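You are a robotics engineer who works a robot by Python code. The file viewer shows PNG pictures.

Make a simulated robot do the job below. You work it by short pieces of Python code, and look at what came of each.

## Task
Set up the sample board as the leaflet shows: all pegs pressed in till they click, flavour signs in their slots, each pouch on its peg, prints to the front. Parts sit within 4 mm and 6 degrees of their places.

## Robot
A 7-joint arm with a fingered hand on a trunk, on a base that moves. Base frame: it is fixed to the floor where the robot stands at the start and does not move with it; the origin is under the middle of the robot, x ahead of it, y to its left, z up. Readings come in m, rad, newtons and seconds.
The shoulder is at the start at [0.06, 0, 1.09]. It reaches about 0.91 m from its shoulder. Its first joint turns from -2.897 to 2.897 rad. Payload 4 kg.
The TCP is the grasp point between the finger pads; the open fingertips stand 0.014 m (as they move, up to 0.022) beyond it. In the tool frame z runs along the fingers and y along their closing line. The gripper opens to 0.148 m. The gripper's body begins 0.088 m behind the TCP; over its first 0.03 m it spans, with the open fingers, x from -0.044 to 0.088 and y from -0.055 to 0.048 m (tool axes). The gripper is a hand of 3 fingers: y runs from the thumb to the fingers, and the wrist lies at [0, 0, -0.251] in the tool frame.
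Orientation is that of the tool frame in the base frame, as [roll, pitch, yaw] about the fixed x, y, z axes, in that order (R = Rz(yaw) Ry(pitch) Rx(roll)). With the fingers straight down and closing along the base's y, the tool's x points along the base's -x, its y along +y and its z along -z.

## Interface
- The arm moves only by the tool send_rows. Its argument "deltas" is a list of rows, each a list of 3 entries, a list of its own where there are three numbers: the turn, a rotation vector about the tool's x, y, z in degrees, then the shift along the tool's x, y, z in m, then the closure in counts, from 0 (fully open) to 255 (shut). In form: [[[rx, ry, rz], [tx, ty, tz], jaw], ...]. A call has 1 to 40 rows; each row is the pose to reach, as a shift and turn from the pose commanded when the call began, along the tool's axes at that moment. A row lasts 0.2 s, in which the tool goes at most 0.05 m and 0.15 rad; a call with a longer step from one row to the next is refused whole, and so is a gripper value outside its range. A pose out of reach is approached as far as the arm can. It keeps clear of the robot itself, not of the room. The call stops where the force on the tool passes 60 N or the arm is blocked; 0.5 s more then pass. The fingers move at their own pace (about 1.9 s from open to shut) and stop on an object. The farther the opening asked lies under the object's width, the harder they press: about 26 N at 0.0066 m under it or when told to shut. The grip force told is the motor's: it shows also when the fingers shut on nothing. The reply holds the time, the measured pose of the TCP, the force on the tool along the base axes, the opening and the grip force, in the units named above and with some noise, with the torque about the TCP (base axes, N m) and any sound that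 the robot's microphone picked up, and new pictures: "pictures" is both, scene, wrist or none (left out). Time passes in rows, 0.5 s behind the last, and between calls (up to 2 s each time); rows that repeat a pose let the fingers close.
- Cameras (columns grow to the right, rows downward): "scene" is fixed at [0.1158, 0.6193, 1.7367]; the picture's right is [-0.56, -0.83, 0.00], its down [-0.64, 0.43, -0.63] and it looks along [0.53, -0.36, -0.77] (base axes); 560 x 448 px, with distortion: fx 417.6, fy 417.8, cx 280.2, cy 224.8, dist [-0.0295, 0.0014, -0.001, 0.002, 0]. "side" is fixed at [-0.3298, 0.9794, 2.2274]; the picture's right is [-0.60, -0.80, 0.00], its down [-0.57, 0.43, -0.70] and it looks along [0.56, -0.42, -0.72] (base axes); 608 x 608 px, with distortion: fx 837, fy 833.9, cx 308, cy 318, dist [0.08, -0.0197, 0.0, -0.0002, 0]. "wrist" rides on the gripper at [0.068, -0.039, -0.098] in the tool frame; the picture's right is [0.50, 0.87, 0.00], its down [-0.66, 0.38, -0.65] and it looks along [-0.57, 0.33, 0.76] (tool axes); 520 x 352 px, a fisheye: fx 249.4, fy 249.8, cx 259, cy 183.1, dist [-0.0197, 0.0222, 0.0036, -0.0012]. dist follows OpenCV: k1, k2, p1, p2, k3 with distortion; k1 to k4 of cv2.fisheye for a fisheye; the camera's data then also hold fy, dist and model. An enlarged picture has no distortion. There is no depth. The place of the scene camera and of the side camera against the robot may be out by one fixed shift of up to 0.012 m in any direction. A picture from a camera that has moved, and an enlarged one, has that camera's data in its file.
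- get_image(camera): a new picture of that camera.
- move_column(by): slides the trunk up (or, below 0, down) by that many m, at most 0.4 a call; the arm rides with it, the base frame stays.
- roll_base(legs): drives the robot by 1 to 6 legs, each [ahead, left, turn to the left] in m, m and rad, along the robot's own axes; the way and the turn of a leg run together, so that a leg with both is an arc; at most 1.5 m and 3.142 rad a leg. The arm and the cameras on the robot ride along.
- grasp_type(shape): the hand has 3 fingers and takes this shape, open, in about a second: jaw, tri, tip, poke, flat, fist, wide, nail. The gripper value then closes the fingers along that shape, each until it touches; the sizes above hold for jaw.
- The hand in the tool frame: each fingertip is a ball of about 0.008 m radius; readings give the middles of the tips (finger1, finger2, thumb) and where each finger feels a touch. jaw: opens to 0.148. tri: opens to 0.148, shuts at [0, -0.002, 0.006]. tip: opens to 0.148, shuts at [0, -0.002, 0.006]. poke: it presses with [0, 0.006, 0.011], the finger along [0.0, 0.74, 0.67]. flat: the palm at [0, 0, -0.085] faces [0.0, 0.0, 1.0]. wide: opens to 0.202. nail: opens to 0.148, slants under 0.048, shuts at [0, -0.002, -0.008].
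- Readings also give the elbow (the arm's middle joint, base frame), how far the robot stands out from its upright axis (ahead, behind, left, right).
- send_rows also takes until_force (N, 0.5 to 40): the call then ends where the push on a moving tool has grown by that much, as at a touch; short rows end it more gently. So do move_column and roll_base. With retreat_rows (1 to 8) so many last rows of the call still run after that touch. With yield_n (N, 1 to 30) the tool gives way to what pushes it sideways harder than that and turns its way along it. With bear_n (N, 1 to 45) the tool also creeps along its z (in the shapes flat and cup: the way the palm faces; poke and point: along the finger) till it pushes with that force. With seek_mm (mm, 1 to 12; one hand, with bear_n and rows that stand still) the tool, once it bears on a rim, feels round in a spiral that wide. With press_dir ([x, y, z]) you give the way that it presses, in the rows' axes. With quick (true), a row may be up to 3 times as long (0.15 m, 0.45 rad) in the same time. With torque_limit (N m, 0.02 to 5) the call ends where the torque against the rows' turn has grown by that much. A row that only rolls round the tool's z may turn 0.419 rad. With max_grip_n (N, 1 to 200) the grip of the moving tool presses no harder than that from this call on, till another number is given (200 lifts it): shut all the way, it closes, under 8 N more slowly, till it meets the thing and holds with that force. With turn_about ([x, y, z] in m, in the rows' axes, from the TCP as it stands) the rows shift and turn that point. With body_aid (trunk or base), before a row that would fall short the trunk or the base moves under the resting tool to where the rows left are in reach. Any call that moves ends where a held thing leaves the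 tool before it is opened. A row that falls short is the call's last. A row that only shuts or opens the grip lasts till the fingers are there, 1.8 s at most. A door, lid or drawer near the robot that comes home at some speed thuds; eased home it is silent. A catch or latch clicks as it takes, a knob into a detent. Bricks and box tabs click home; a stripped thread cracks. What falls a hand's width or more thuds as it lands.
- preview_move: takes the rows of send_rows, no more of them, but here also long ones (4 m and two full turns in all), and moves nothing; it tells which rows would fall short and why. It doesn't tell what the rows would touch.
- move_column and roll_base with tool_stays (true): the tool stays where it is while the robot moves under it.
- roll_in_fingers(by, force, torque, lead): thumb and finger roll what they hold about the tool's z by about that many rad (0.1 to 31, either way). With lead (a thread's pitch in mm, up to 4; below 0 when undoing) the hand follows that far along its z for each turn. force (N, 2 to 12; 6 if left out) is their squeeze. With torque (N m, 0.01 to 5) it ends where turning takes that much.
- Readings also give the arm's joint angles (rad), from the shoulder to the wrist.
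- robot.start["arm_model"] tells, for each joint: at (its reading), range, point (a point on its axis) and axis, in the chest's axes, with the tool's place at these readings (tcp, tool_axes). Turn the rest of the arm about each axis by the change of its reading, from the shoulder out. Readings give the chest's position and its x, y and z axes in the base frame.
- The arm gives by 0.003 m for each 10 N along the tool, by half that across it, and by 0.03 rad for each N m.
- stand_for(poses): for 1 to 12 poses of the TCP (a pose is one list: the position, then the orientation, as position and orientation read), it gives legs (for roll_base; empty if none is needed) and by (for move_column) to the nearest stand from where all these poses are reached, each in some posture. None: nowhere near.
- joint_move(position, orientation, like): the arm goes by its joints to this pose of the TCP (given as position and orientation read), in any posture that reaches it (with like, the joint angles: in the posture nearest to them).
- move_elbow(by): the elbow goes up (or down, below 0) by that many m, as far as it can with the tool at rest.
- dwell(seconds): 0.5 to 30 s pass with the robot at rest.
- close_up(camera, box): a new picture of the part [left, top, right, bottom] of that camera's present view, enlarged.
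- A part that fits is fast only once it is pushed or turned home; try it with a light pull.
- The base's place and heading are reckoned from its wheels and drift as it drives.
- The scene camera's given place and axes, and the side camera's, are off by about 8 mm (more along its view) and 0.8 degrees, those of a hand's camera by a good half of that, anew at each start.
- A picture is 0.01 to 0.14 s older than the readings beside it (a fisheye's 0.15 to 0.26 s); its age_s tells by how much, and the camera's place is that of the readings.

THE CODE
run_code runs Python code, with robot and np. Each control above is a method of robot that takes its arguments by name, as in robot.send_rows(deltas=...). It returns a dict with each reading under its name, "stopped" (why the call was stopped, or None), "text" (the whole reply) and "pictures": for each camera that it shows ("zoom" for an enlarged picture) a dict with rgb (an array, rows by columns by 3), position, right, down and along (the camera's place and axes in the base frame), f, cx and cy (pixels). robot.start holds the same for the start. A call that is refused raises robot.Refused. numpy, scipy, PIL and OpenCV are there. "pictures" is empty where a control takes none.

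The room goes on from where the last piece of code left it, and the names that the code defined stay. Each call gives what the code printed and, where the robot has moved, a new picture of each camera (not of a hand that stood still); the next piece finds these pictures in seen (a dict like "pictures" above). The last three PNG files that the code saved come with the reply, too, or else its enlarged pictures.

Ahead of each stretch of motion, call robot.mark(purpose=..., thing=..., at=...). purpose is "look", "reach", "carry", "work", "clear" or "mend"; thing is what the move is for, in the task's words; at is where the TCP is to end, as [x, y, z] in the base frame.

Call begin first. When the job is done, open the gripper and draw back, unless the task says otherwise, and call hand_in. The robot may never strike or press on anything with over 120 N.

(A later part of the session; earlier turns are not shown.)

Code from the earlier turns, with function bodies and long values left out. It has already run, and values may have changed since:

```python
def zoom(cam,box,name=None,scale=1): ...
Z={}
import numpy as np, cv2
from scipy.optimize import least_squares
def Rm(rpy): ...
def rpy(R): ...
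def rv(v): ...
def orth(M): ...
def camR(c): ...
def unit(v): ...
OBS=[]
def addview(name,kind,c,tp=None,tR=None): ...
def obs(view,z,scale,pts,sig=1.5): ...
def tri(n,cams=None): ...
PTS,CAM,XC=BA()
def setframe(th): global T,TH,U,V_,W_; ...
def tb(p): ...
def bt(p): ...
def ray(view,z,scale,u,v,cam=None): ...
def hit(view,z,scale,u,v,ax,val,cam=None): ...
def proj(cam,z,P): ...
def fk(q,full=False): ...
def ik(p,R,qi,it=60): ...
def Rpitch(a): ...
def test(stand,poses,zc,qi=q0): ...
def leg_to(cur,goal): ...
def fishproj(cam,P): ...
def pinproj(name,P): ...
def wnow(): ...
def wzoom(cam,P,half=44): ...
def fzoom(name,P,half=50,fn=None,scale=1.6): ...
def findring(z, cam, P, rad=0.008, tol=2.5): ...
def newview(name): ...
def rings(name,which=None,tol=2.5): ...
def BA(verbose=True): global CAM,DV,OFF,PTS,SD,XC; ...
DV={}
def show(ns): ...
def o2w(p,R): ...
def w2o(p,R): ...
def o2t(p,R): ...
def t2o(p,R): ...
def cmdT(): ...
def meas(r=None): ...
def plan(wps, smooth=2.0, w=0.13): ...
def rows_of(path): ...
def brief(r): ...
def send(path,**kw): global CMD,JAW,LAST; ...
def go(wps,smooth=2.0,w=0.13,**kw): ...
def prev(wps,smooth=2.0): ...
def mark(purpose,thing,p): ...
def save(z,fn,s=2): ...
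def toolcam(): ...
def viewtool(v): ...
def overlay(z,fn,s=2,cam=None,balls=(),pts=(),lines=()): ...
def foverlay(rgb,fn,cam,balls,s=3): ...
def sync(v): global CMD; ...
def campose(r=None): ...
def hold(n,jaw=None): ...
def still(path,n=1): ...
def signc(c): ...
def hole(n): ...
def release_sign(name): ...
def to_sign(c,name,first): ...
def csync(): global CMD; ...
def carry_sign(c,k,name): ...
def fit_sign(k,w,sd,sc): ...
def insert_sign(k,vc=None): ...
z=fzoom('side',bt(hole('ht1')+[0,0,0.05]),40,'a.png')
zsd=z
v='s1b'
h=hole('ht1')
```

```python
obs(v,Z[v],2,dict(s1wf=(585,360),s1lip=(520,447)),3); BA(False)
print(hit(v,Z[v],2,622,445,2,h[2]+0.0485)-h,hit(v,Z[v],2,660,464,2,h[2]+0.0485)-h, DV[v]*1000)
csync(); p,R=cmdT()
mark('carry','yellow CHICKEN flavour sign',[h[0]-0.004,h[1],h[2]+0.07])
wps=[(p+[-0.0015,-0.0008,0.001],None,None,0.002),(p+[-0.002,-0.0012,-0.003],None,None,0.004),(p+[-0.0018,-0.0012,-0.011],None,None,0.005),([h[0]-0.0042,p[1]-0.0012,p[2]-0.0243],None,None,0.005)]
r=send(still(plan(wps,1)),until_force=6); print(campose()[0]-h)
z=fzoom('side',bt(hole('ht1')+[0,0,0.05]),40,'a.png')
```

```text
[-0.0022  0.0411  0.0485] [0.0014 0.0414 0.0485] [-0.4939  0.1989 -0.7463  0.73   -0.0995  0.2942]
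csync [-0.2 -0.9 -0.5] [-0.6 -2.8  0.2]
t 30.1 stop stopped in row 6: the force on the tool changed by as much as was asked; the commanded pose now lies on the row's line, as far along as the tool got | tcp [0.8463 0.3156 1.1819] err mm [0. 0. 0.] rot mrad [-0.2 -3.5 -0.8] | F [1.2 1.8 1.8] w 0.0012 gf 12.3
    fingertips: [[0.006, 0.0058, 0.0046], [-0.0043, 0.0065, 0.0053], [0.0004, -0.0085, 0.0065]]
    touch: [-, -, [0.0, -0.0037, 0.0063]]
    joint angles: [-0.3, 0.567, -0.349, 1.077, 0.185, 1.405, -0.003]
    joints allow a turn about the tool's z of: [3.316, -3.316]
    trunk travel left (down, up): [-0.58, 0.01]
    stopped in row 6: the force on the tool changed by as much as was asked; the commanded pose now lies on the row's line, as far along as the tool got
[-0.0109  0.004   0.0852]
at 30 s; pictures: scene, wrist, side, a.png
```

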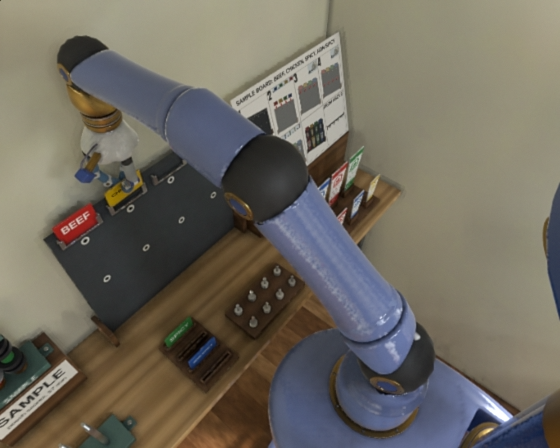

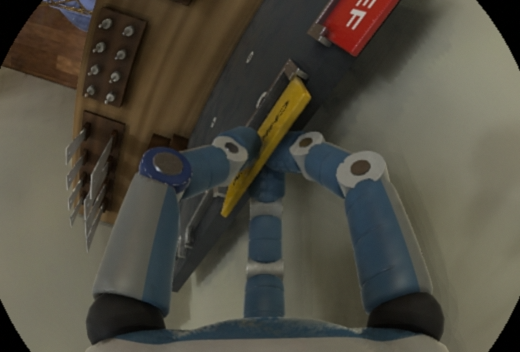

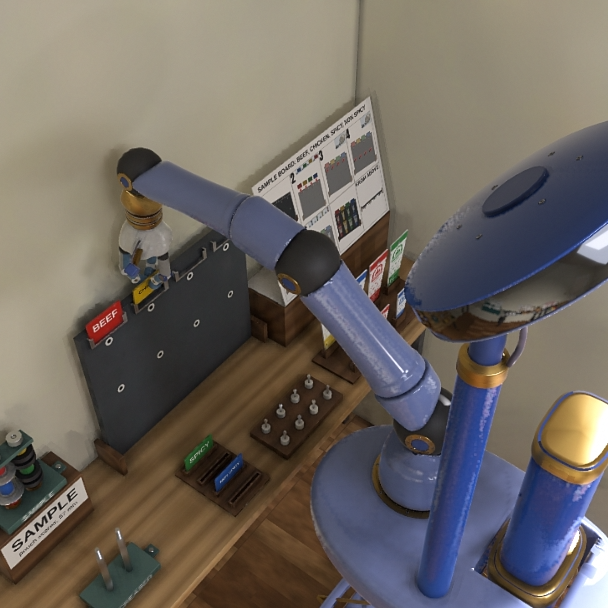

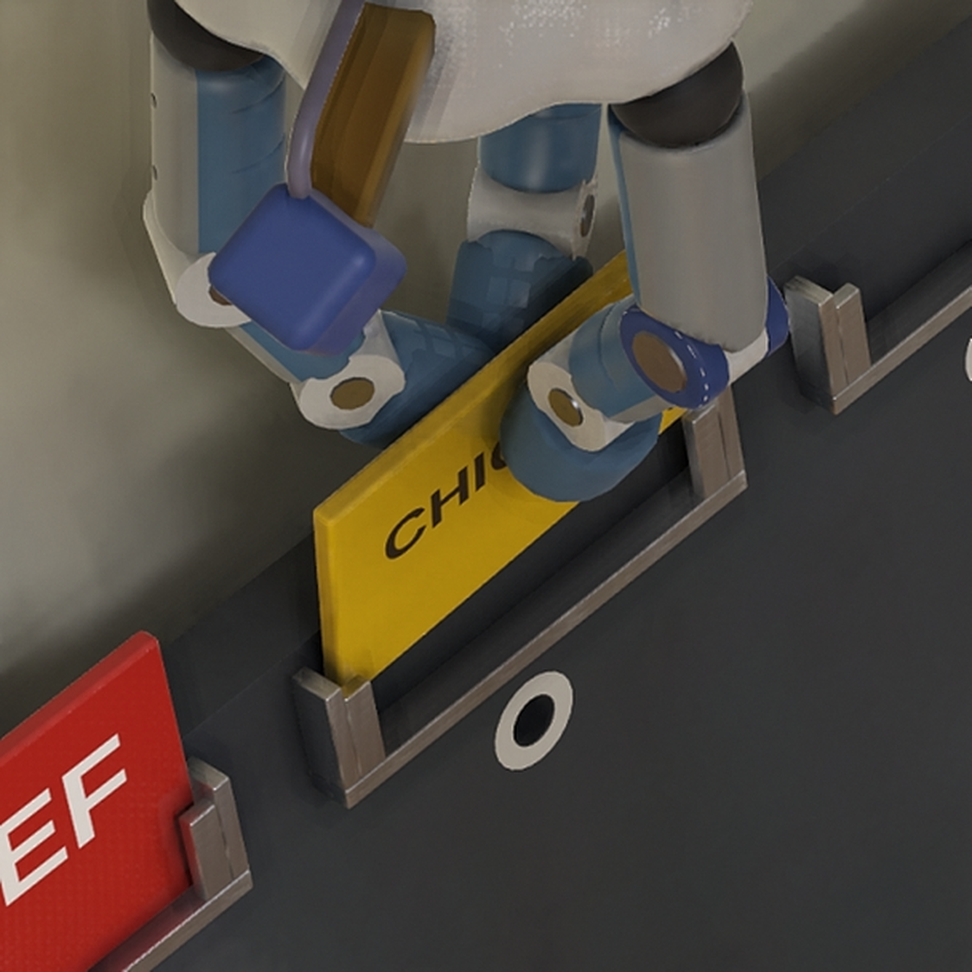

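```python
zsd=z
v='s1c'; newview(v); rings(v)
Z[v]=zoom('wrist',[230,40,330,140]); save(Z[v],'a.png')
Z[v+'2']=zoom('wrist',[165,130,265,230]); save(Z[v+'2'],'b.png')
zc=fzoom('scene',bt(hole('ht1')+[0,0,0.05]),36,'c.png',1.8)
print(r['text']); print(campose())
```

```text
[('hb1', array([  3. , -10.1]), 1.19), ('hb2', array([ 1. , -8.3]), 1.17)]
t: 30.1
position: [0.7224, 0.5371, 1.1819]
orientation: [3.021, 0.0, 1.847]
ft_force: [0.6, 2.1, 1.8]
wrist_torque: [0.01, -0.06, 0.0]
grip_width: 0.0012
finger_force: 12.3
shape: jaw
fingertips: [[0.006, 0.0058, 0.0046], [-0.0043, 0.0065, 0.0053], [0.0004, -0.0085, 0.0065]]
touch: [-, -, [0.0, -0.0037, 0.0063]]
joint angles: [-0.3, 0.567, -0.349, 1.077, 0.185, 1.405, -0.003]
elbow: [0.3828, 0.4353, 1.409]
joints allow a turn about the tool's z of: [3.316, -3.316]
trunk travel left (down, up): [-0.58, 0.01]
robot x, y, heading: [0.1439, 0.3148, 0.273]
stands out: [0.657, 0.316, 0.336, 0.299]
chest position: [0.1411, 0.3143, 1.1447]
chest axes: [[0.9616, 0.2744, -0.0001], [-0.2744, 0.9616, -0.0003], [0.0, 0.0003, 1.0]]
stopped in row 6: the force on the tool changed by as much as was asked; the commanded pose now lies on the row's line, as far along as the tool got
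(array([0.8449, 0.3177, 1.1831]), array([[ 0.0015,  0.9928,  0.1199],
       [ 1.    , -0.0019,  0.0033],
       [ 0.0035,  0.1199, -0.9928]]))
at 30 s; pictures: a.png, b.png, c.png
```

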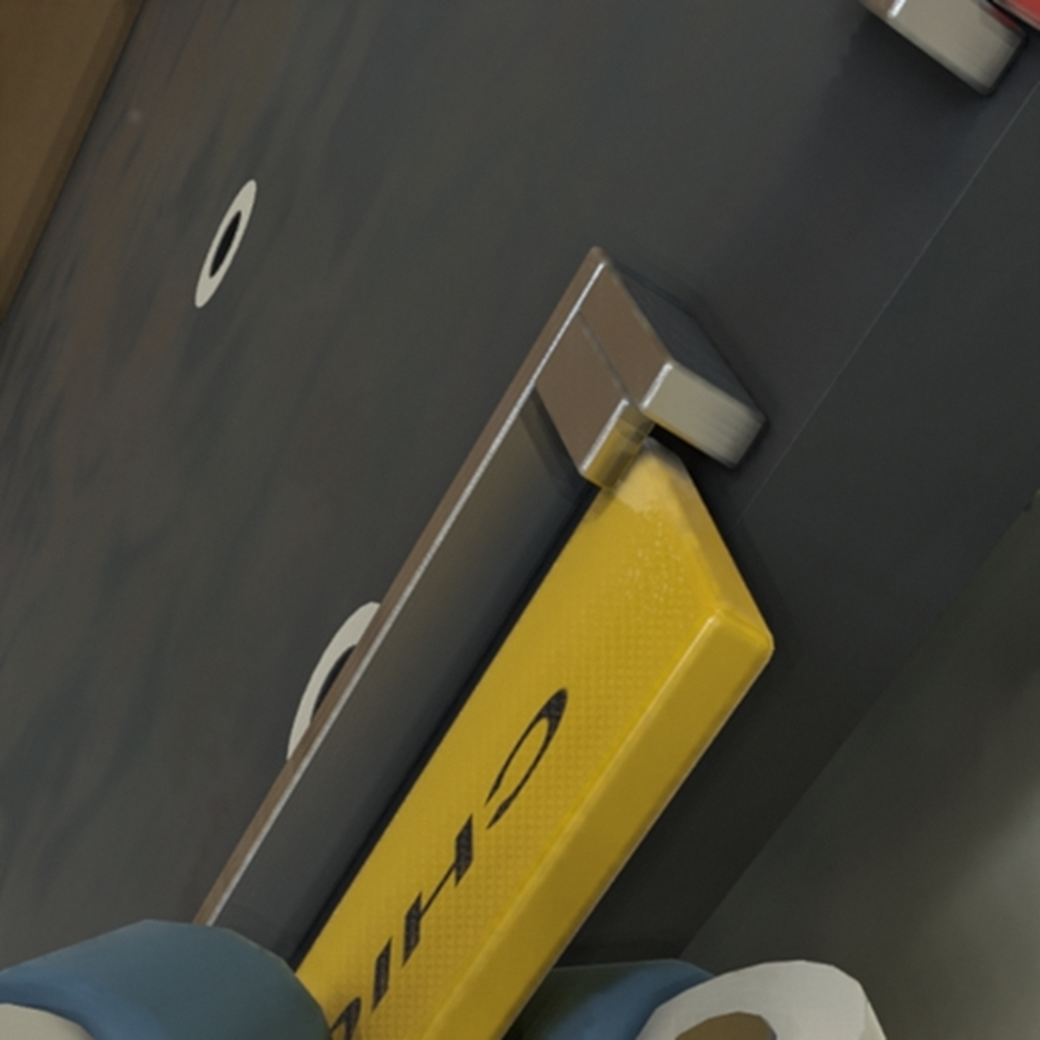

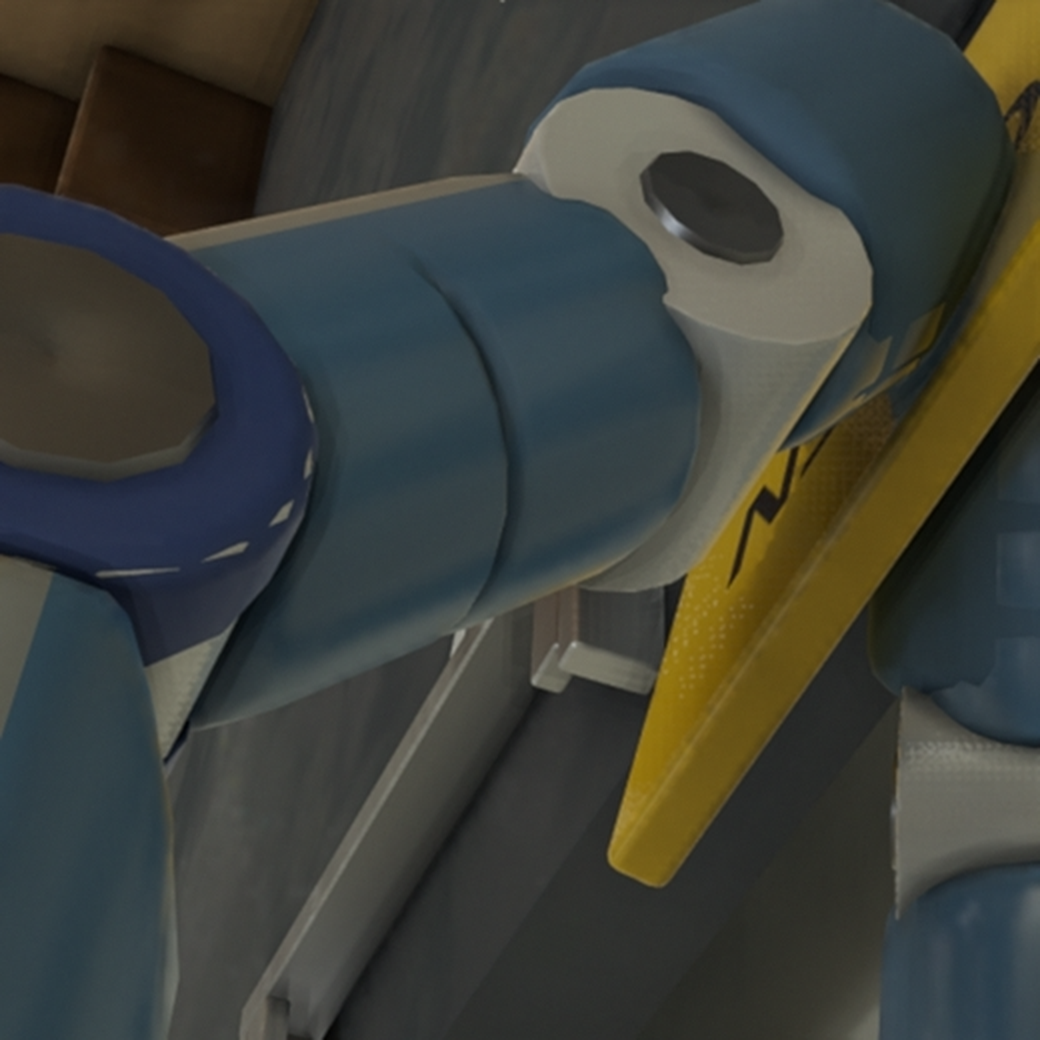

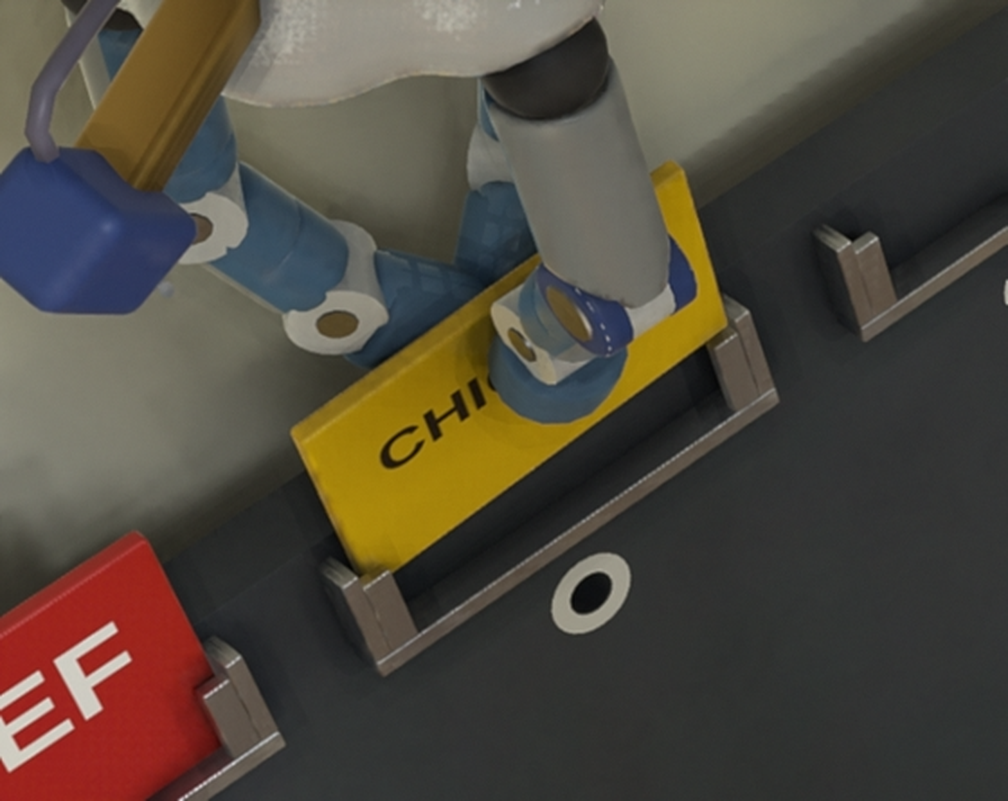

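```python
VSIG=np.array([.0012]*3+[.002]*3)
obs(v,Z[v],2,dict(s1wf=(668,363),s1lip=(582,469),cTL=(713,617)),3); obs(v,Z[v+'2'],2,dict(cTR=(611,860)),3)
obs('side',zsd,1.6,dict(cTL=(331,517)),2); obs('scene',zc,1.8,dict(cTL=(302,440),cTR=(683,170)),2)
BA(); h=hole('ht1')
for n in ['cTL','cTR','s1wf','s1lip']: print(n,tb(PTS[n])-h)
print('BR',hit('scene',zc,1.8,726,328,2,h[2]+0.0415)-h)
print(viewtool(v)[0]-h,viewtool(v)[1])
```

```text
rms 0.51 TH 16.308
mount [-0.0058  0.0011 -0.0007  0.002  -0.0025 -0.0011] +- [0.0011 0.0012 0.0019 0.0014 0.0026 0.0028]
off {1: array([0.002 , 0.0022, 0.0061])}
  w1 [ 0.0135 -0.1639  0.7366  0.4688 -0.5079 -1.5286]
  w2 [ 0.6589  0.7664 -0.8401  0.2328 -0.0863  0.7694]
  w3 [-0.3849  0.4161  0.9068 -0.2213 -0.0898  0.1615]
  w4 [-0.2127 -0.281   0.2591 -0.0994  0.5731  0.1554]
  s1b [-0.8544  0.5817 -0.6876  1.2927 -0.3236 -0.1225]
  s1c [ 0.7956 -1.4722 -0.2613 -1.5103 -0.5809  0.9505]
cTL [-0.0151  0.0416  0.0855]
cTR [-0.0166 -0.0365  0.0903]
s1wf [-0.0072  0.0435  0.0438]
s1lip [-0.0074  0.0351  0.0414]
BR [-0.0048 -0.0402  0.0415]
[-0.011   0.0014  0.0849] [[ 0.001   0.9928  0.12  ]
 [ 1.     -0.0013  0.0017]
 [ 0.0019  0.12   -0.9928]]
at 30 s; pictures: none, as the robot has not moved
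```

```python
sync('s1c'); p,R=cmdT()
R1=rv([0,0,np.radians(1.0)])@R; R2=rv([np.radians(3),0,0])@R1
wps=[(p+[0.003,0.0004,0.0006],R1,None,0.002),(p+[0.0042,0.0002,-0.005],None,None,0.004),([h[0]-0.0042,p[1]-0.002,h[2]+0.0705],R2,None,0.004)]
r=send(still(plan(wps,1)),until_force=7); print(campose()[0]-h)
z=fzoom('side',bt(hole('ht1')+[0,0,0.05]),40,'a.png')
```

```text
sync [-1.1  0.5  0.9] [ 1.7 -3.2  0.5]
t 31.6 stop stopped in row 5: the force on the tool changed by as much as was asked; the commanded pose now lies on the row's line, as far along as the tool got | tcp [0.8495 0.3148 1.1814] err mm [0. 0. 0.] rot mrad [0. 0. 0.] | F [-0.   2.4  2.1] w 0.0011 gf 12.1
    fingertips: [[0.0062, 0.0044, 0.005], [-0.0053, 0.0047, 0.0053], [0.0004, -0.0085, 0.0065]]
    touch: [-, -, [0.0002, -0.0047, 0.0069]]
    joint angles: [-0.293, 0.578, -0.342, 1.063, 0.188, 1.408, -0.017]
    joints allow a turn about the tool's z of: [3.316, -3.142]
    trunk travel left (down, up): [-0.58, 0.01]
    stopped in row 5: the force on the tool changed by as much as was asked; the commanded pose now lies on the row's line, as far along as the tool got
[-0.0071  0.0018  0.0834]
at 32 s; pictures: scene, wrist, side, a.png
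```

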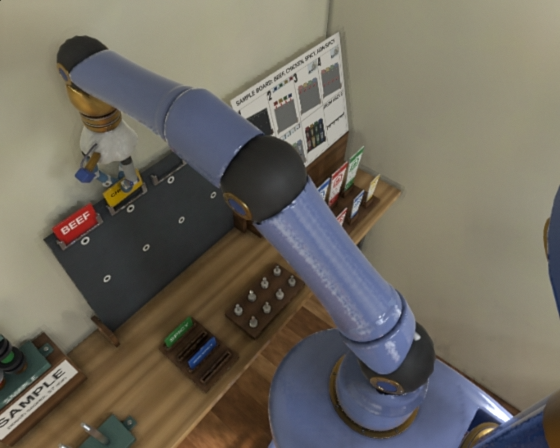

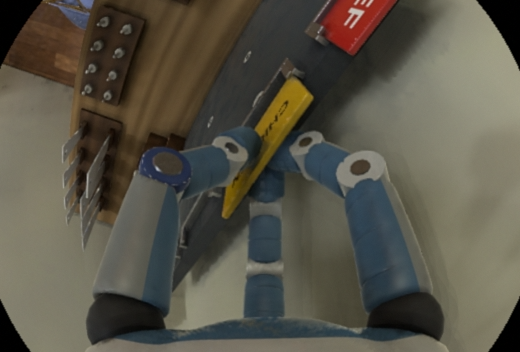

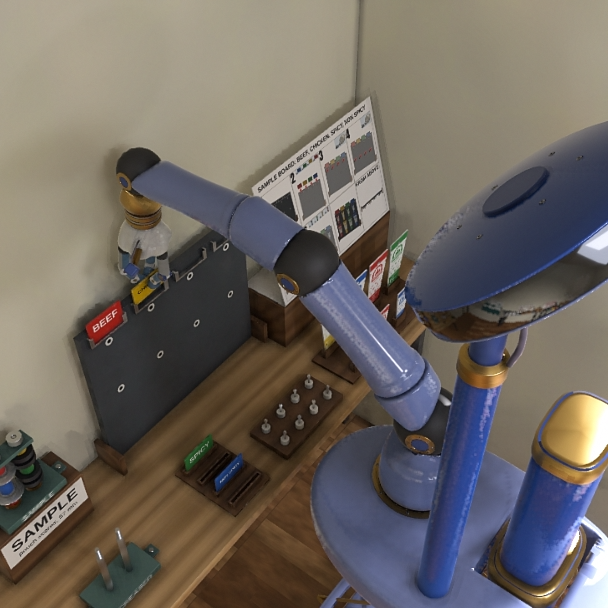

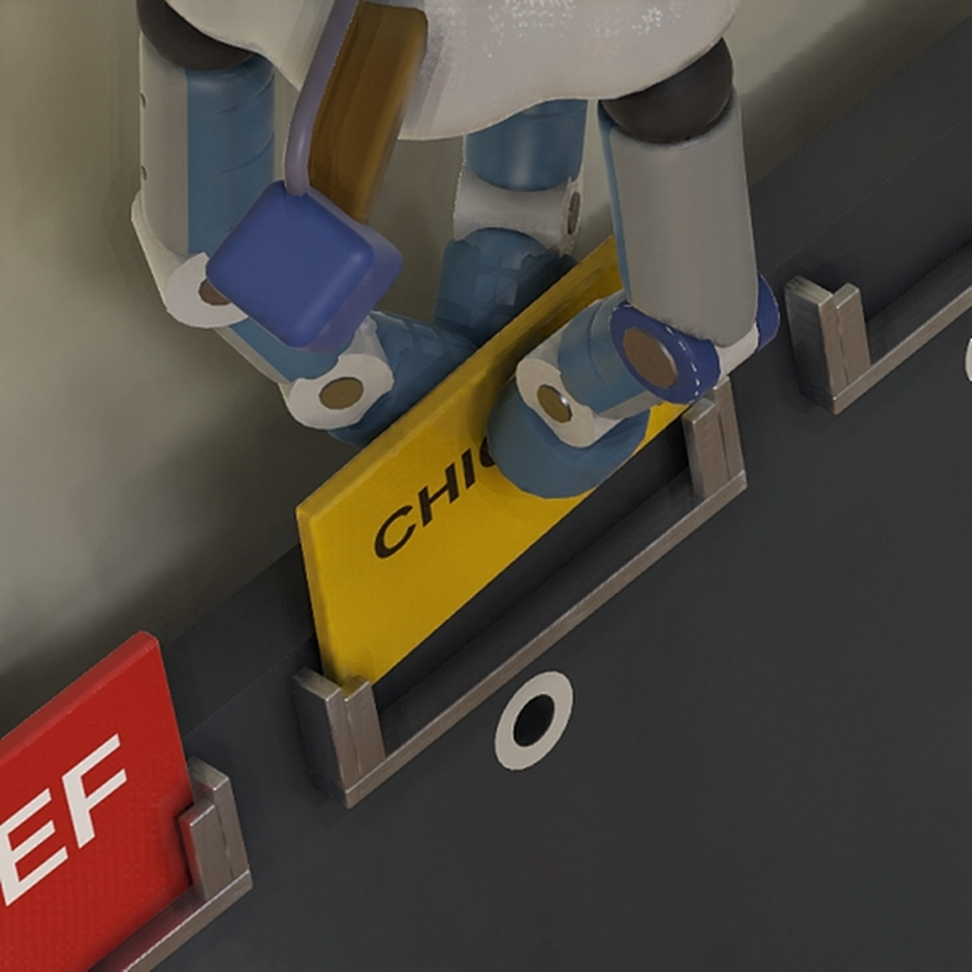

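```python
zsd=z
v='s1d'; newview(v); rings(v)
Z[v]=zoom('wrist',[230,40,330,140]); save(Z[v],'a.png')
Z[v+'2']=zoom('wrist',[165,130,265,230])
zc=fzoom('scene',bt(hole('ht1')+[0,0,0.05]),36,'b.png',1.8)
zc2=fzoom('scene',bt(hole('ht1')+[0,-0.035,0.045]),12,'c.png',1.8)
```

```text
[('hb1', array([3.5, 0. ]), 1.2), ('hb2', array([ 3.2, -0.5]), 1.19)]
at 32 s; pictures: a.png, b.png, c.png
```

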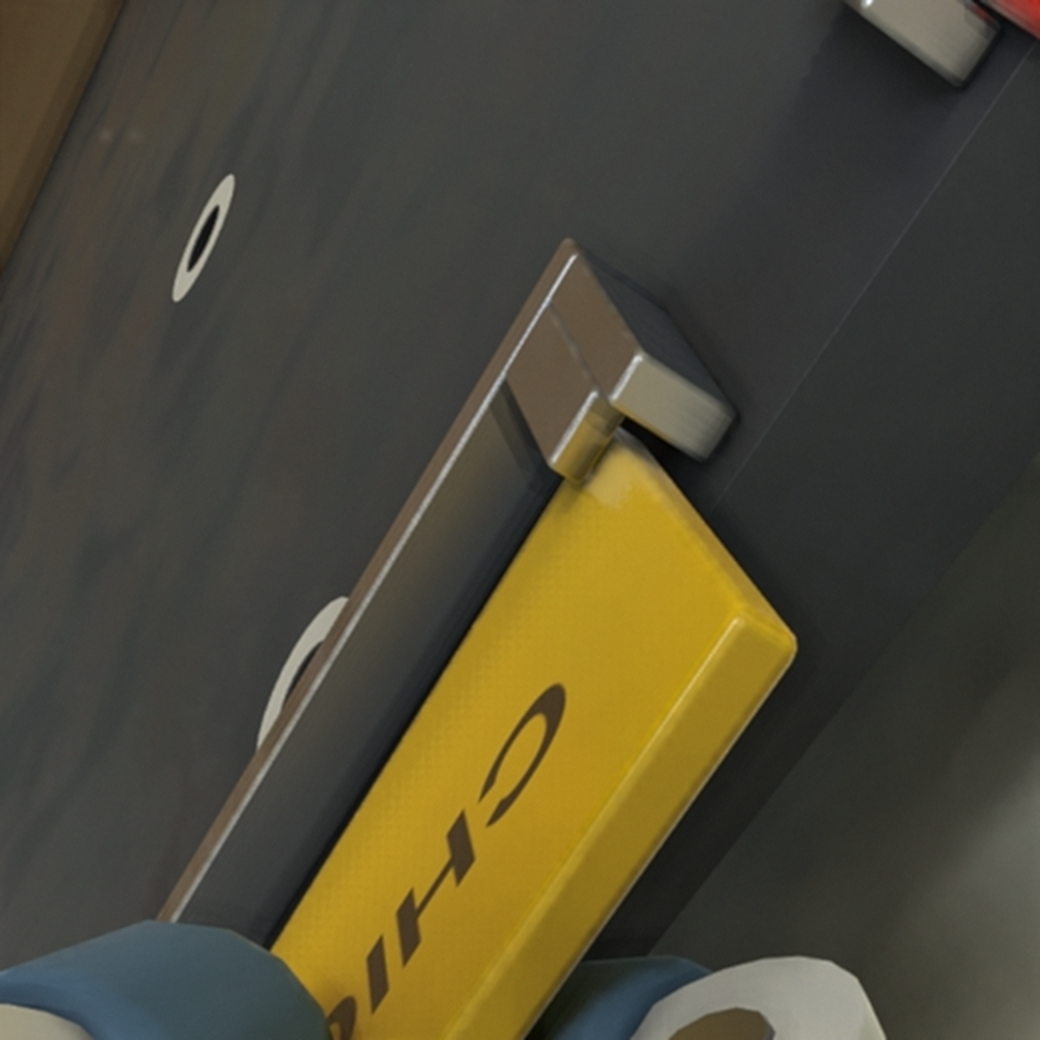

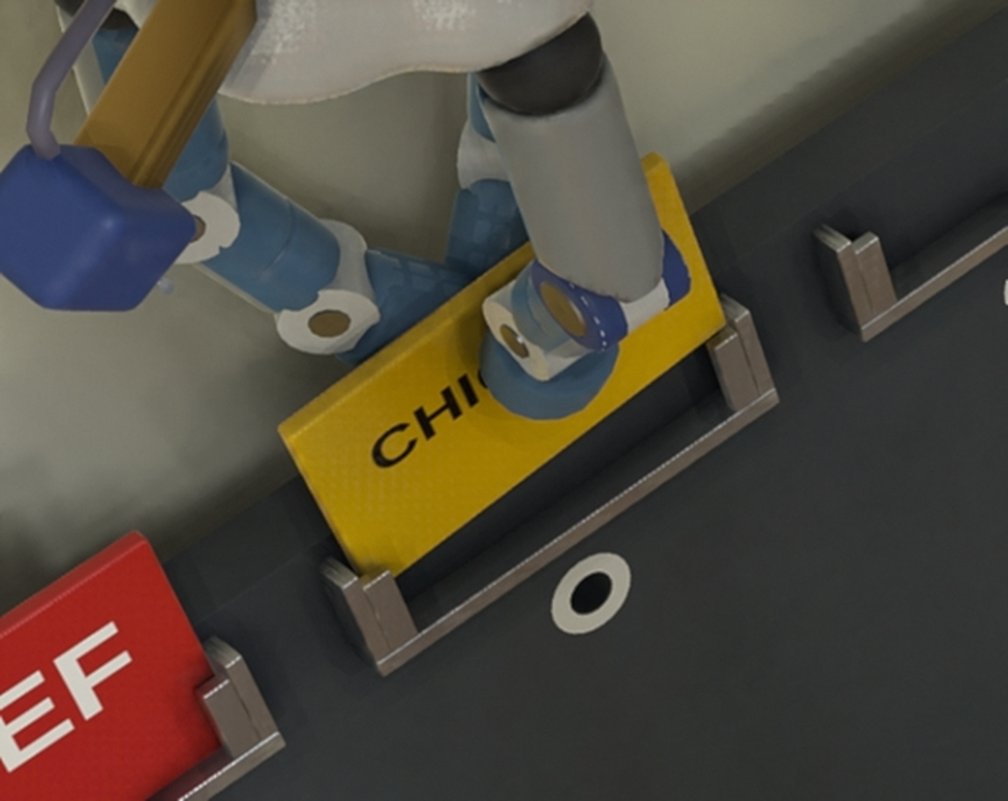

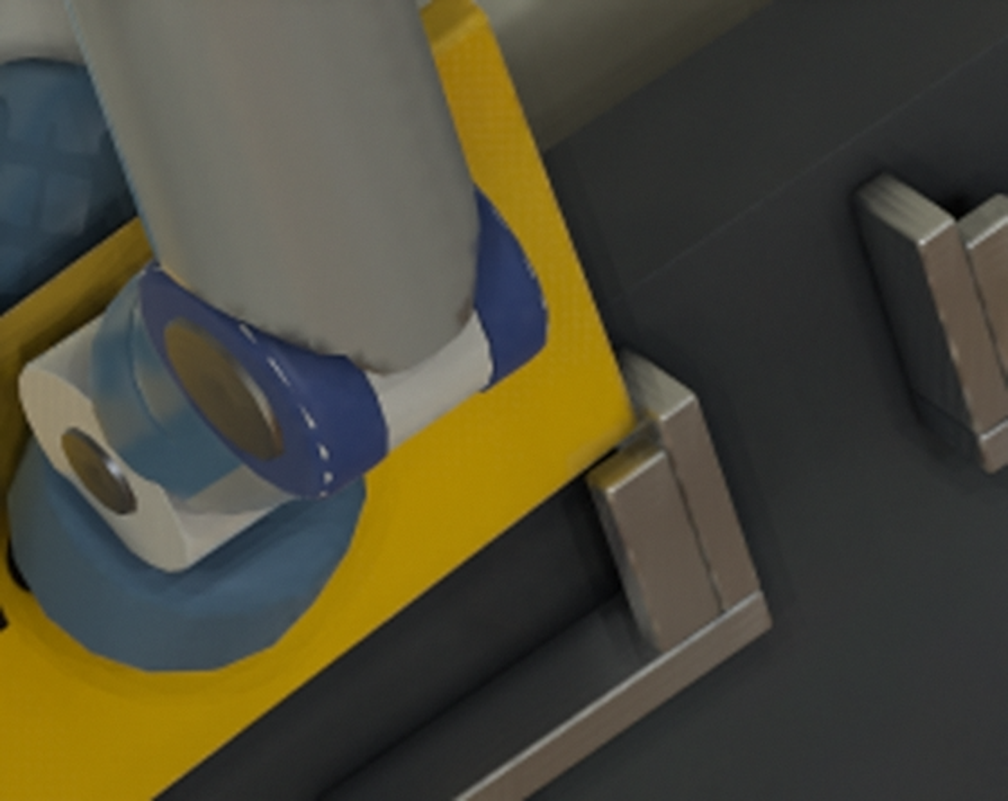

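```python
obs(v,Z[v],2,dict(s1wf=(640,353),s1lip=(553,464),dTL=(737,618)),3)
obs('side',zsd,1.6,dict(dTL=(312,515)),2); obs('scene',zc,1.8,dict(dTL=(289,437)),2)
BA(); h=hole('ht1'); a=tb(PTS['dTL']); print('TL',a-h)
# rigid 78 x 50 plate from four corner sightings
def fitplate(sights,p0,W=0.078,H=0.05):
    C=dict(TL=[0,W/2,H],TR=[0,-W/2,H],BL=[0,W/2,0],BR=[0,-W/2,0])
    def f(x):
        out=[]
        for n,(o,d) in sights:
            P=x[:3]+rv(x[3:])@C[n]; q=P-tb(o); d=tb(d); out+=list((q-d*(q@d))*1000)
        return out
    s=least_squares(f,np.r_[p0,0,0,0]); print('res mm',np.round(np.linalg.norm(np.reshape(s.fun,(-1,3)),axis=1),2)); return s.x[:3],s.x[3:],{n:s.x[:3]+rv(s.x[3:])@C[n] for n in C}
sights=[('TL',ray(v,Z[v],2,737,618)),('TL',ray('side',zsd,1.6,312,515)),('TL',ray('scene',zc,1.8,289,437)),('TR',ray('scene',zc,1.8,664,161)),('BR',ray('scene',zc,1.8,726,323)),('BR',ray('scene',zc2,1.8,639,421))]
b,rot,C=fitplate(sights,h+[0,0,0.04]); print(b-h,np.degrees(rot)); print({n:C[n]-h for n in C})
print(viewtool(v)[0]-h,viewtool(v)[1])
```

```text
rms 0.51 TH 16.332
mount [-0.0059  0.001  -0.0007  0.0019 -0.0022 -0.0015] +- [0.0011 0.0012 0.0019 0.0014 0.0025 0.0027]
off {1: array([0.0018, 0.0023, 0.0061])}
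  w2 [ 0.7559  0.8164 -0.8787  0.2456 -0.1078  0.748 ]
  w3 [-0.2863  0.4646  0.8685 -0.2175 -0.0891  0.1484]
  w4 [-0.1156 -0.1622  0.2864  0.0689  0.6371  0.0801]
  s1b [-0.6485  0.6783 -0.6575  1.5382 -0.0151 -0.3554]
  s1c [ 0.9986 -1.3756 -0.2395 -1.2698 -0.283   0.7116]
  s1d [-0.677  -0.3573 -0.0377 -0.7973 -0.6925  0.7226]
TL [-0.0118  0.0423  0.0845]
res mm [0.06 0.23 0.16 0.21 0.11 0.18]
[-0.0042 -0.0016  0.0393] [ -5.8506 -10.1412  -1.2344]
{'TL': array([-0.0117,  0.0424,  0.0844]), 'TR': array([-0.0141, -0.0352,  0.0921]), 'BL': array([-0.003 ,  0.0372,  0.0354]), 'BR': array([-0.0054, -0.0404,  0.0432])}
[-0.0079  0.0016  0.0834] [[-0.0115  0.9926  0.1212]
 [ 0.9999  0.0111  0.0044]
 [ 0.003   0.1213 -0.9926]]
at 32 s; pictures: none, as the robot has not moved
```

```python
sync('s1d'); p,R=cmdT()
def about(p,R,piv,rvec,shift=(0,0,0)):
    Q=rv(rvec); return piv+Q@(p-piv)+np.asarray(shift),Q@R
p1,R1=p+[0,0,0.0022],R
p2,R2=about(p,R,b,[0,0,np.radians(1.3)],[0.0018,0.0020,0.0022])
BL2=C['BL']+[0.0009,0.002,0.0022]
p3,R3=about(p2,R2,BL2,[np.radians(5.5),0,0],[0.0003,0,-0.001])
print(p1-h,p2-h,p3-h)
p4=np.array([h[0]-0.0042,p3[1],p3[2]-(BL2[2]-0.001-(h[2]+0.0245))]); print(p4-h)
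mark('mend','yellow CHICKEN flavour sign',p4)
wps=[(p1,R1,None,0.0022),(p2,R2,None,0.002),(p3,R3,None,0.002),(p4,None,None,0.004)]
r=send(still(plan(wps,1,w=0.04)),until_force=7); print(campose()[0]-h)
z=fzoom('side',bt(hole('ht1')+[0,0,0.05]),40,'a.png')
```

```text
sync [-1.2  0.9 -0.1] [ 2.   1.  -1.7]
[-0.0079  0.0016  0.0856] [-0.0062  0.0035  0.0856] [-0.0059 -0.0009  0.081 ]
[-0.0042 -0.0009  0.0689]
t 34.0 stop None | tcp [0.8528 0.3123 1.1681] err mm [ 0.7 -0.8  1.3] rot mrad [ 4.9  4.4 -1.7] | F [ 0.4 -0.1  4.8] w 0.0011 gf 12.2
    fingertips: [[0.0068, 0.006, 0.0052], [-0.0053, 0.0047, 0.0053], [0.0004, -0.0085, 0.0065]]
    touch: [-, -, [-0.0003, -0.0034, 0.0073]]
    joint angles: [-0.22, 0.581, -0.3, 1.098, 0.278, 1.372, -0.093]
    joints allow a turn about the tool's z of: [3.316, -3.142]
    trunk travel left (down, up): [-0.58, 0.01]
[-0.005   0.0006  0.0692]
at 34 s; pictures: scene, wrist, side, a.png
```

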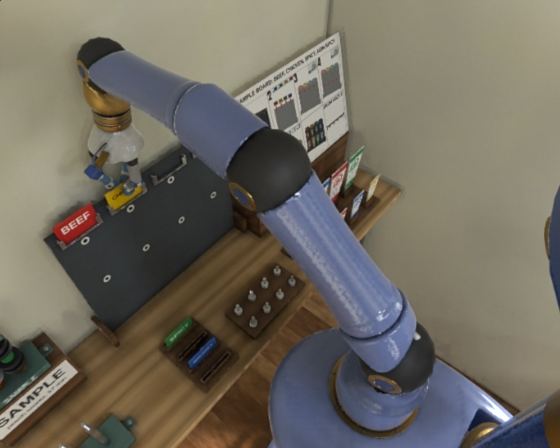

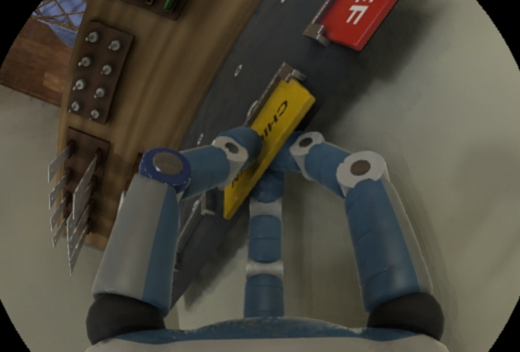

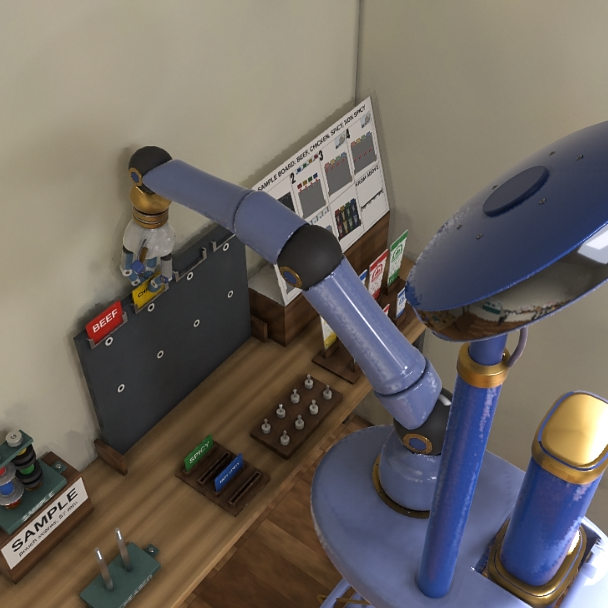

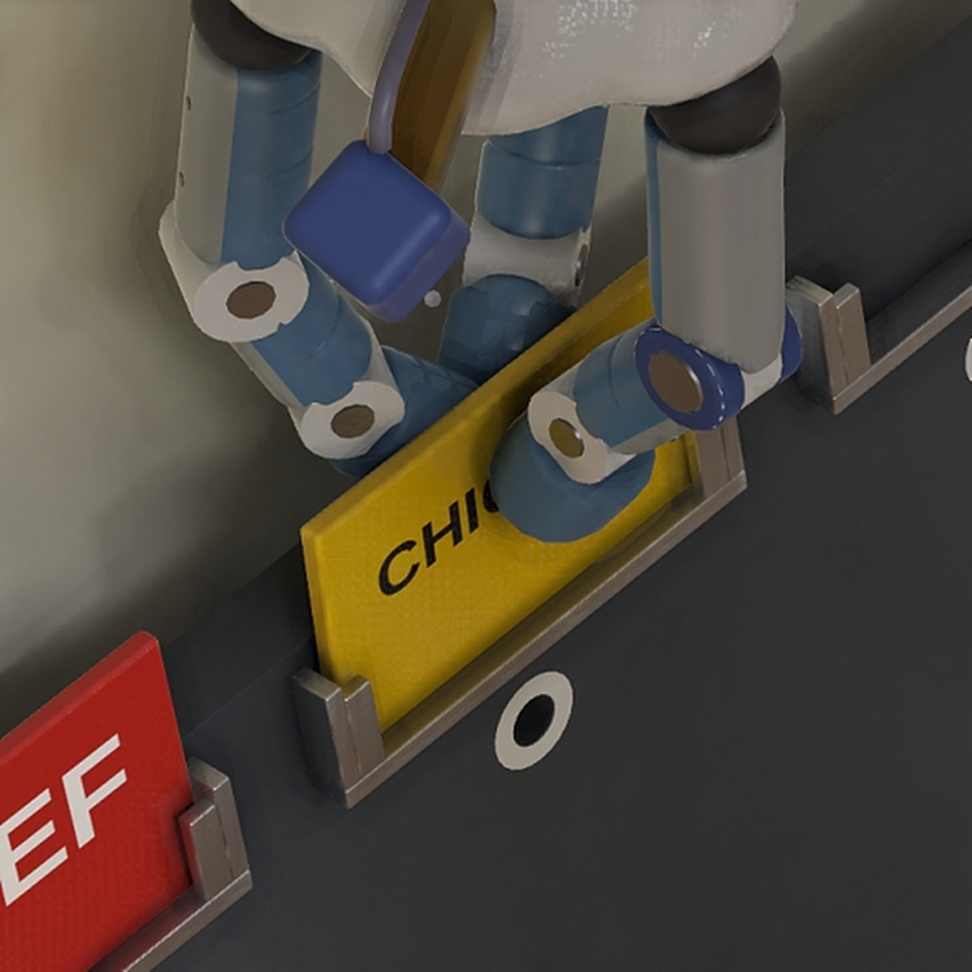

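```python
def to_sign(c,name,first):
    G=signc(c)+[0.0035,0,-0.0035]; p,R=cmdT()
    mark('clear',first,p+[0,0,0.036])
    send(hold(2,206))
    mark('reach',name,G)
    wps=[(p+[0.000,0,0.034],None,None,0.015),(p+[-0.05,0,0.045],None,None,0.035),(G+[0,0,0.10],Rpitch(0),214,0.044),(G+[0,0,0.03],None,None,0.03),(G,None,None,0.012)]
    return send(still(plan(wps,2)))
r=to_sign('g','green SPICY flavour sign','yellow CHICKEN flavour sign')
print(campose(),signc('g'))
v='g0'; newview(v)
Z[v]=zoom('wrist',[170,40,350,220]); save(Z[v],'a.png')
zsd=fzoom('side',bt(hole('ht1')+[0,0.05,0.04]),55,'b.png')
```

```text
t 36.4 stop None | tcp [0.8529 0.3124 1.1682] err mm [ 0.8 -0.7  1.4] rot mrad [ 4.9  4.4 -1.7] | F [0.3 0.4 0. ] w 0.0284 gf 0.1
    mean force: [0.16, 0.2, 0.74]
    fingertips: [[0.0198, 0.0112, 0.0061], [-0.0186, 0.0116, 0.0064], [-0.0004, -0.0229, 0.0057]]
    joint angles: [-0.22, 0.581, -0.3, 1.098, 0.278, 1.372, -0.093]
    joints allow a turn about the tool's z of: [3.316, -3.142]
    trunk travel left (down, up): [-0.58, 0.01]
t 40.4 stop None | tcp [0.7209 0.3751 0.8298] err mm [0.8 0.2 0.1] rot mrad [1.  1.6 5.2] | F [ 0.8  0.1 -0.6] w 0.0231 gf 0.1
    fingertips: [[0.0174, 0.0096, 0.006], [-0.0172, 0.0097, 0.0063], [0.0001, -0.0197, 0.0064]]
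    joint angles: [-0.401, 0.817, -0.178, 1.861, 0.281, 0.487, 0.023]
    joints allow a turn about the tool's z of: [3.665, -4.189]
    trunk travel left (down, up): [-0.58, 0.01]
(array([0.7191, 0.375 , 0.8286]), array([[-0.0049,  1.    , -0.0001],
       [ 1.    ,  0.0049,  0.0019],
       [ 0.0019, -0.0001, -1.    ]])) [0.7166 0.3749 0.8332]
at 40 s; pictures: scene, wrist, side, a.png, b.png
```

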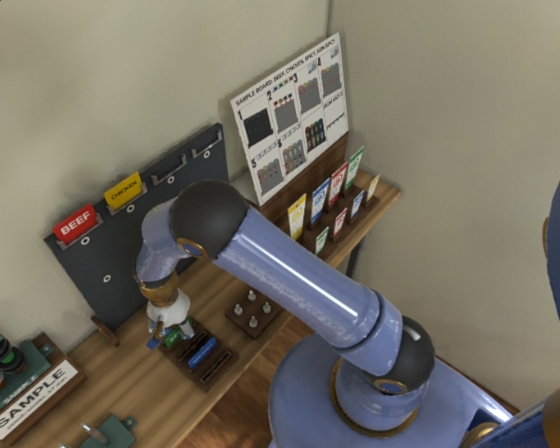

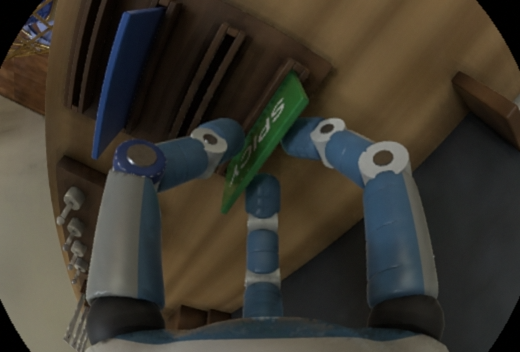

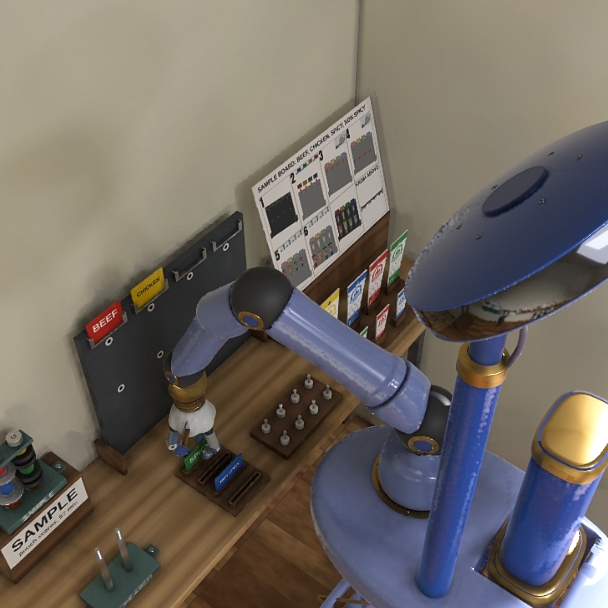

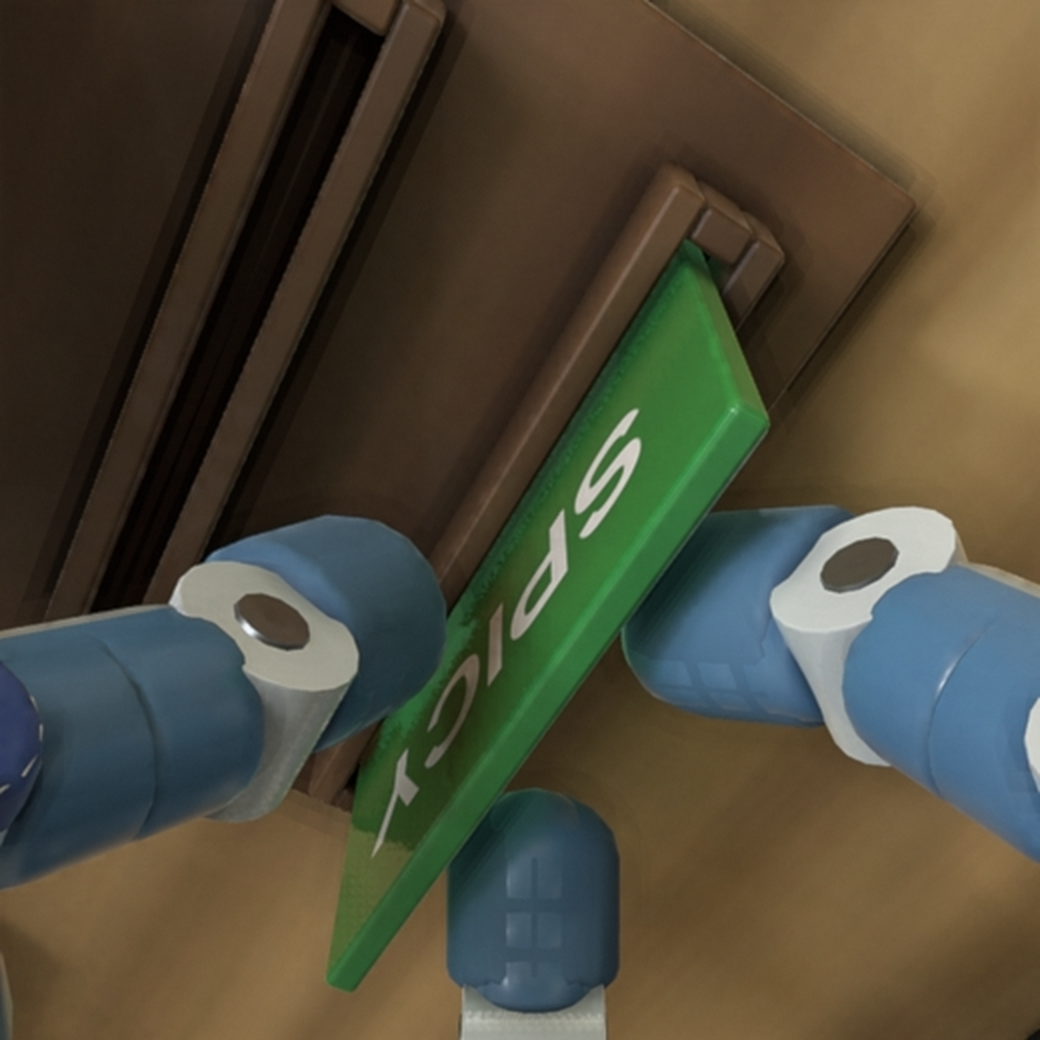

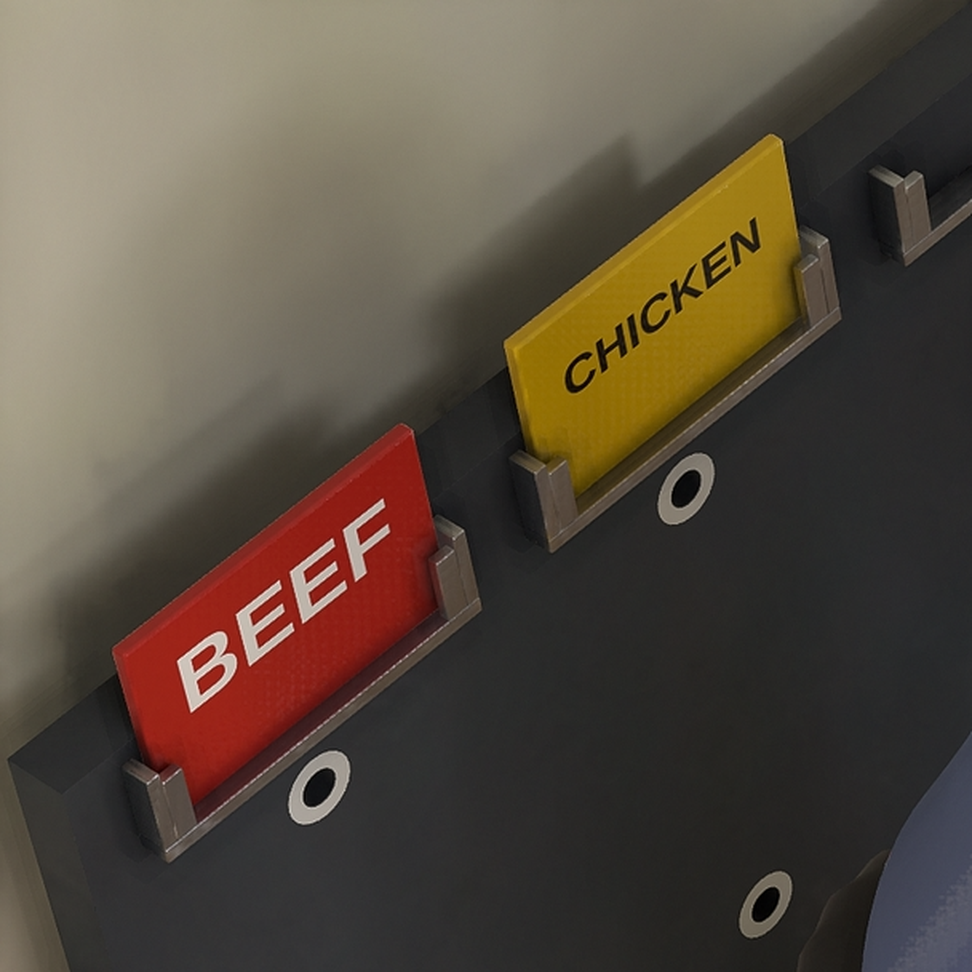

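```python
h=hole('ht1')
print('yellow top front',hit('side',zsd,1.6,515,349,2,h[2]+0.0745)-h,hit('side',zsd,1.6,782,142,2,h[2]+0.0745)-h)
def carry_sign(c,k,name):
    G,_=cmdT()
    mark('reach',name,G)
    r=send(hold(2,255),max_grip_n=12)
    if not 0.0005<r['grip_width']<0.007: print('GRIP?'); return r
    h=hole('ht%d'%k); H=np.array([h[0]-0.0115,h[1],h[2]+0.099])
    wps=[(G+[0,0,0.02],None,None,0.012),(G+[0,0,0.09],None,None,0.035),([h[0]-0.06,h[1],H[2]+0.008],Rpitch(7),None,0.042),(H+[-0.008,0,0.001],None,None,0.02),(H,None,None,0.006)]
    mark('carry',name,[h[0]-0.004,h[1],h[2]+0.07])
    r=send(still(plan(wps,2)))
    v='s%d'%k; newview(v); print(campose()[0]-h); rings(v)
    Z[v]=zoom('wrist',[220,30,340,150]); save(Z[v],'a.png')
    Z[v+'side']=fzoom('side',bt(h+[0,0,0.06]),40,'b.png')
    Z[v+'scene']=fzoom('scene',bt(h+[0,0,0.06]),40,'c.png',1.8)
    return r
r=carry_sign('g',2,'green SPICY flavour sign')
```

```text
yellow top front [-0.0036  0.039   0.0745] [-0.0042 -0.0389  0.0745]
t 41.9 stop None | tcp [0.7207 0.3752 0.8299] err mm [0.6 0.4 0.2] rot mrad [1.  1.6 5.2] | F [-0.4 -0.1  0.5] w 0.0049 gf 11.5
    mean force: [-0.33, 0.2, 0.23]
    fingertips: [[0.0063, 0.0058, 0.0057], [-0.006, 0.0048, 0.0049], [-0.0007, -0.0101, 0.0059]]
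    touch: [[0.0026, 0.0011, 0.0047], [-0.0026, 0.0023, 0.0047], [0.0001, -0.0052, 0.0057]]
    joint angles: [-0.401, 0.817, -0.178, 1.862, 0.281, 0.487, 0.023]
    joints allow a turn about the tool's z of: [3.665, -4.189]
    trunk travel left (down, up): [-0.58, 0.01]
t 46.0 stop None | tcp [0.8455 0.2051 1.1944] err mm [ 0.7 -1.  -2.5] rot mrad [6.  2.6 0.2] | F [-0.9 -0.2  0.6] w 0.0037 gf 12.0
    fingertips: [[0.0049, 0.0042, 0.0051], [-0.0061, 0.0042, 0.0052], [-0.0002, -0.0104, 0.0066]]
    touch: [[0.0033, -0.0002, 0.005], [-0.0042, 0.0002, 0.0049], [-0.0002, -0.0061, 0.0061]]
    joint angles: [-0.073, 0.567, -0.325, 1.031, 0.202, 1.45, -0.206]
    joints allow a turn about the tool's z of: [3.491, -2.967]
    trunk travel left (down, up): [-0.58, 0.01]
[-0.0114  0.0003  0.0979]
[('hb2', array([ 2.4, -0.3]), 1.2), ('hb3', array([2.3, 0.5]), 1.2)]
at 46 s; pictures: scene, wrist, side, a.png, b.png, c.png
```

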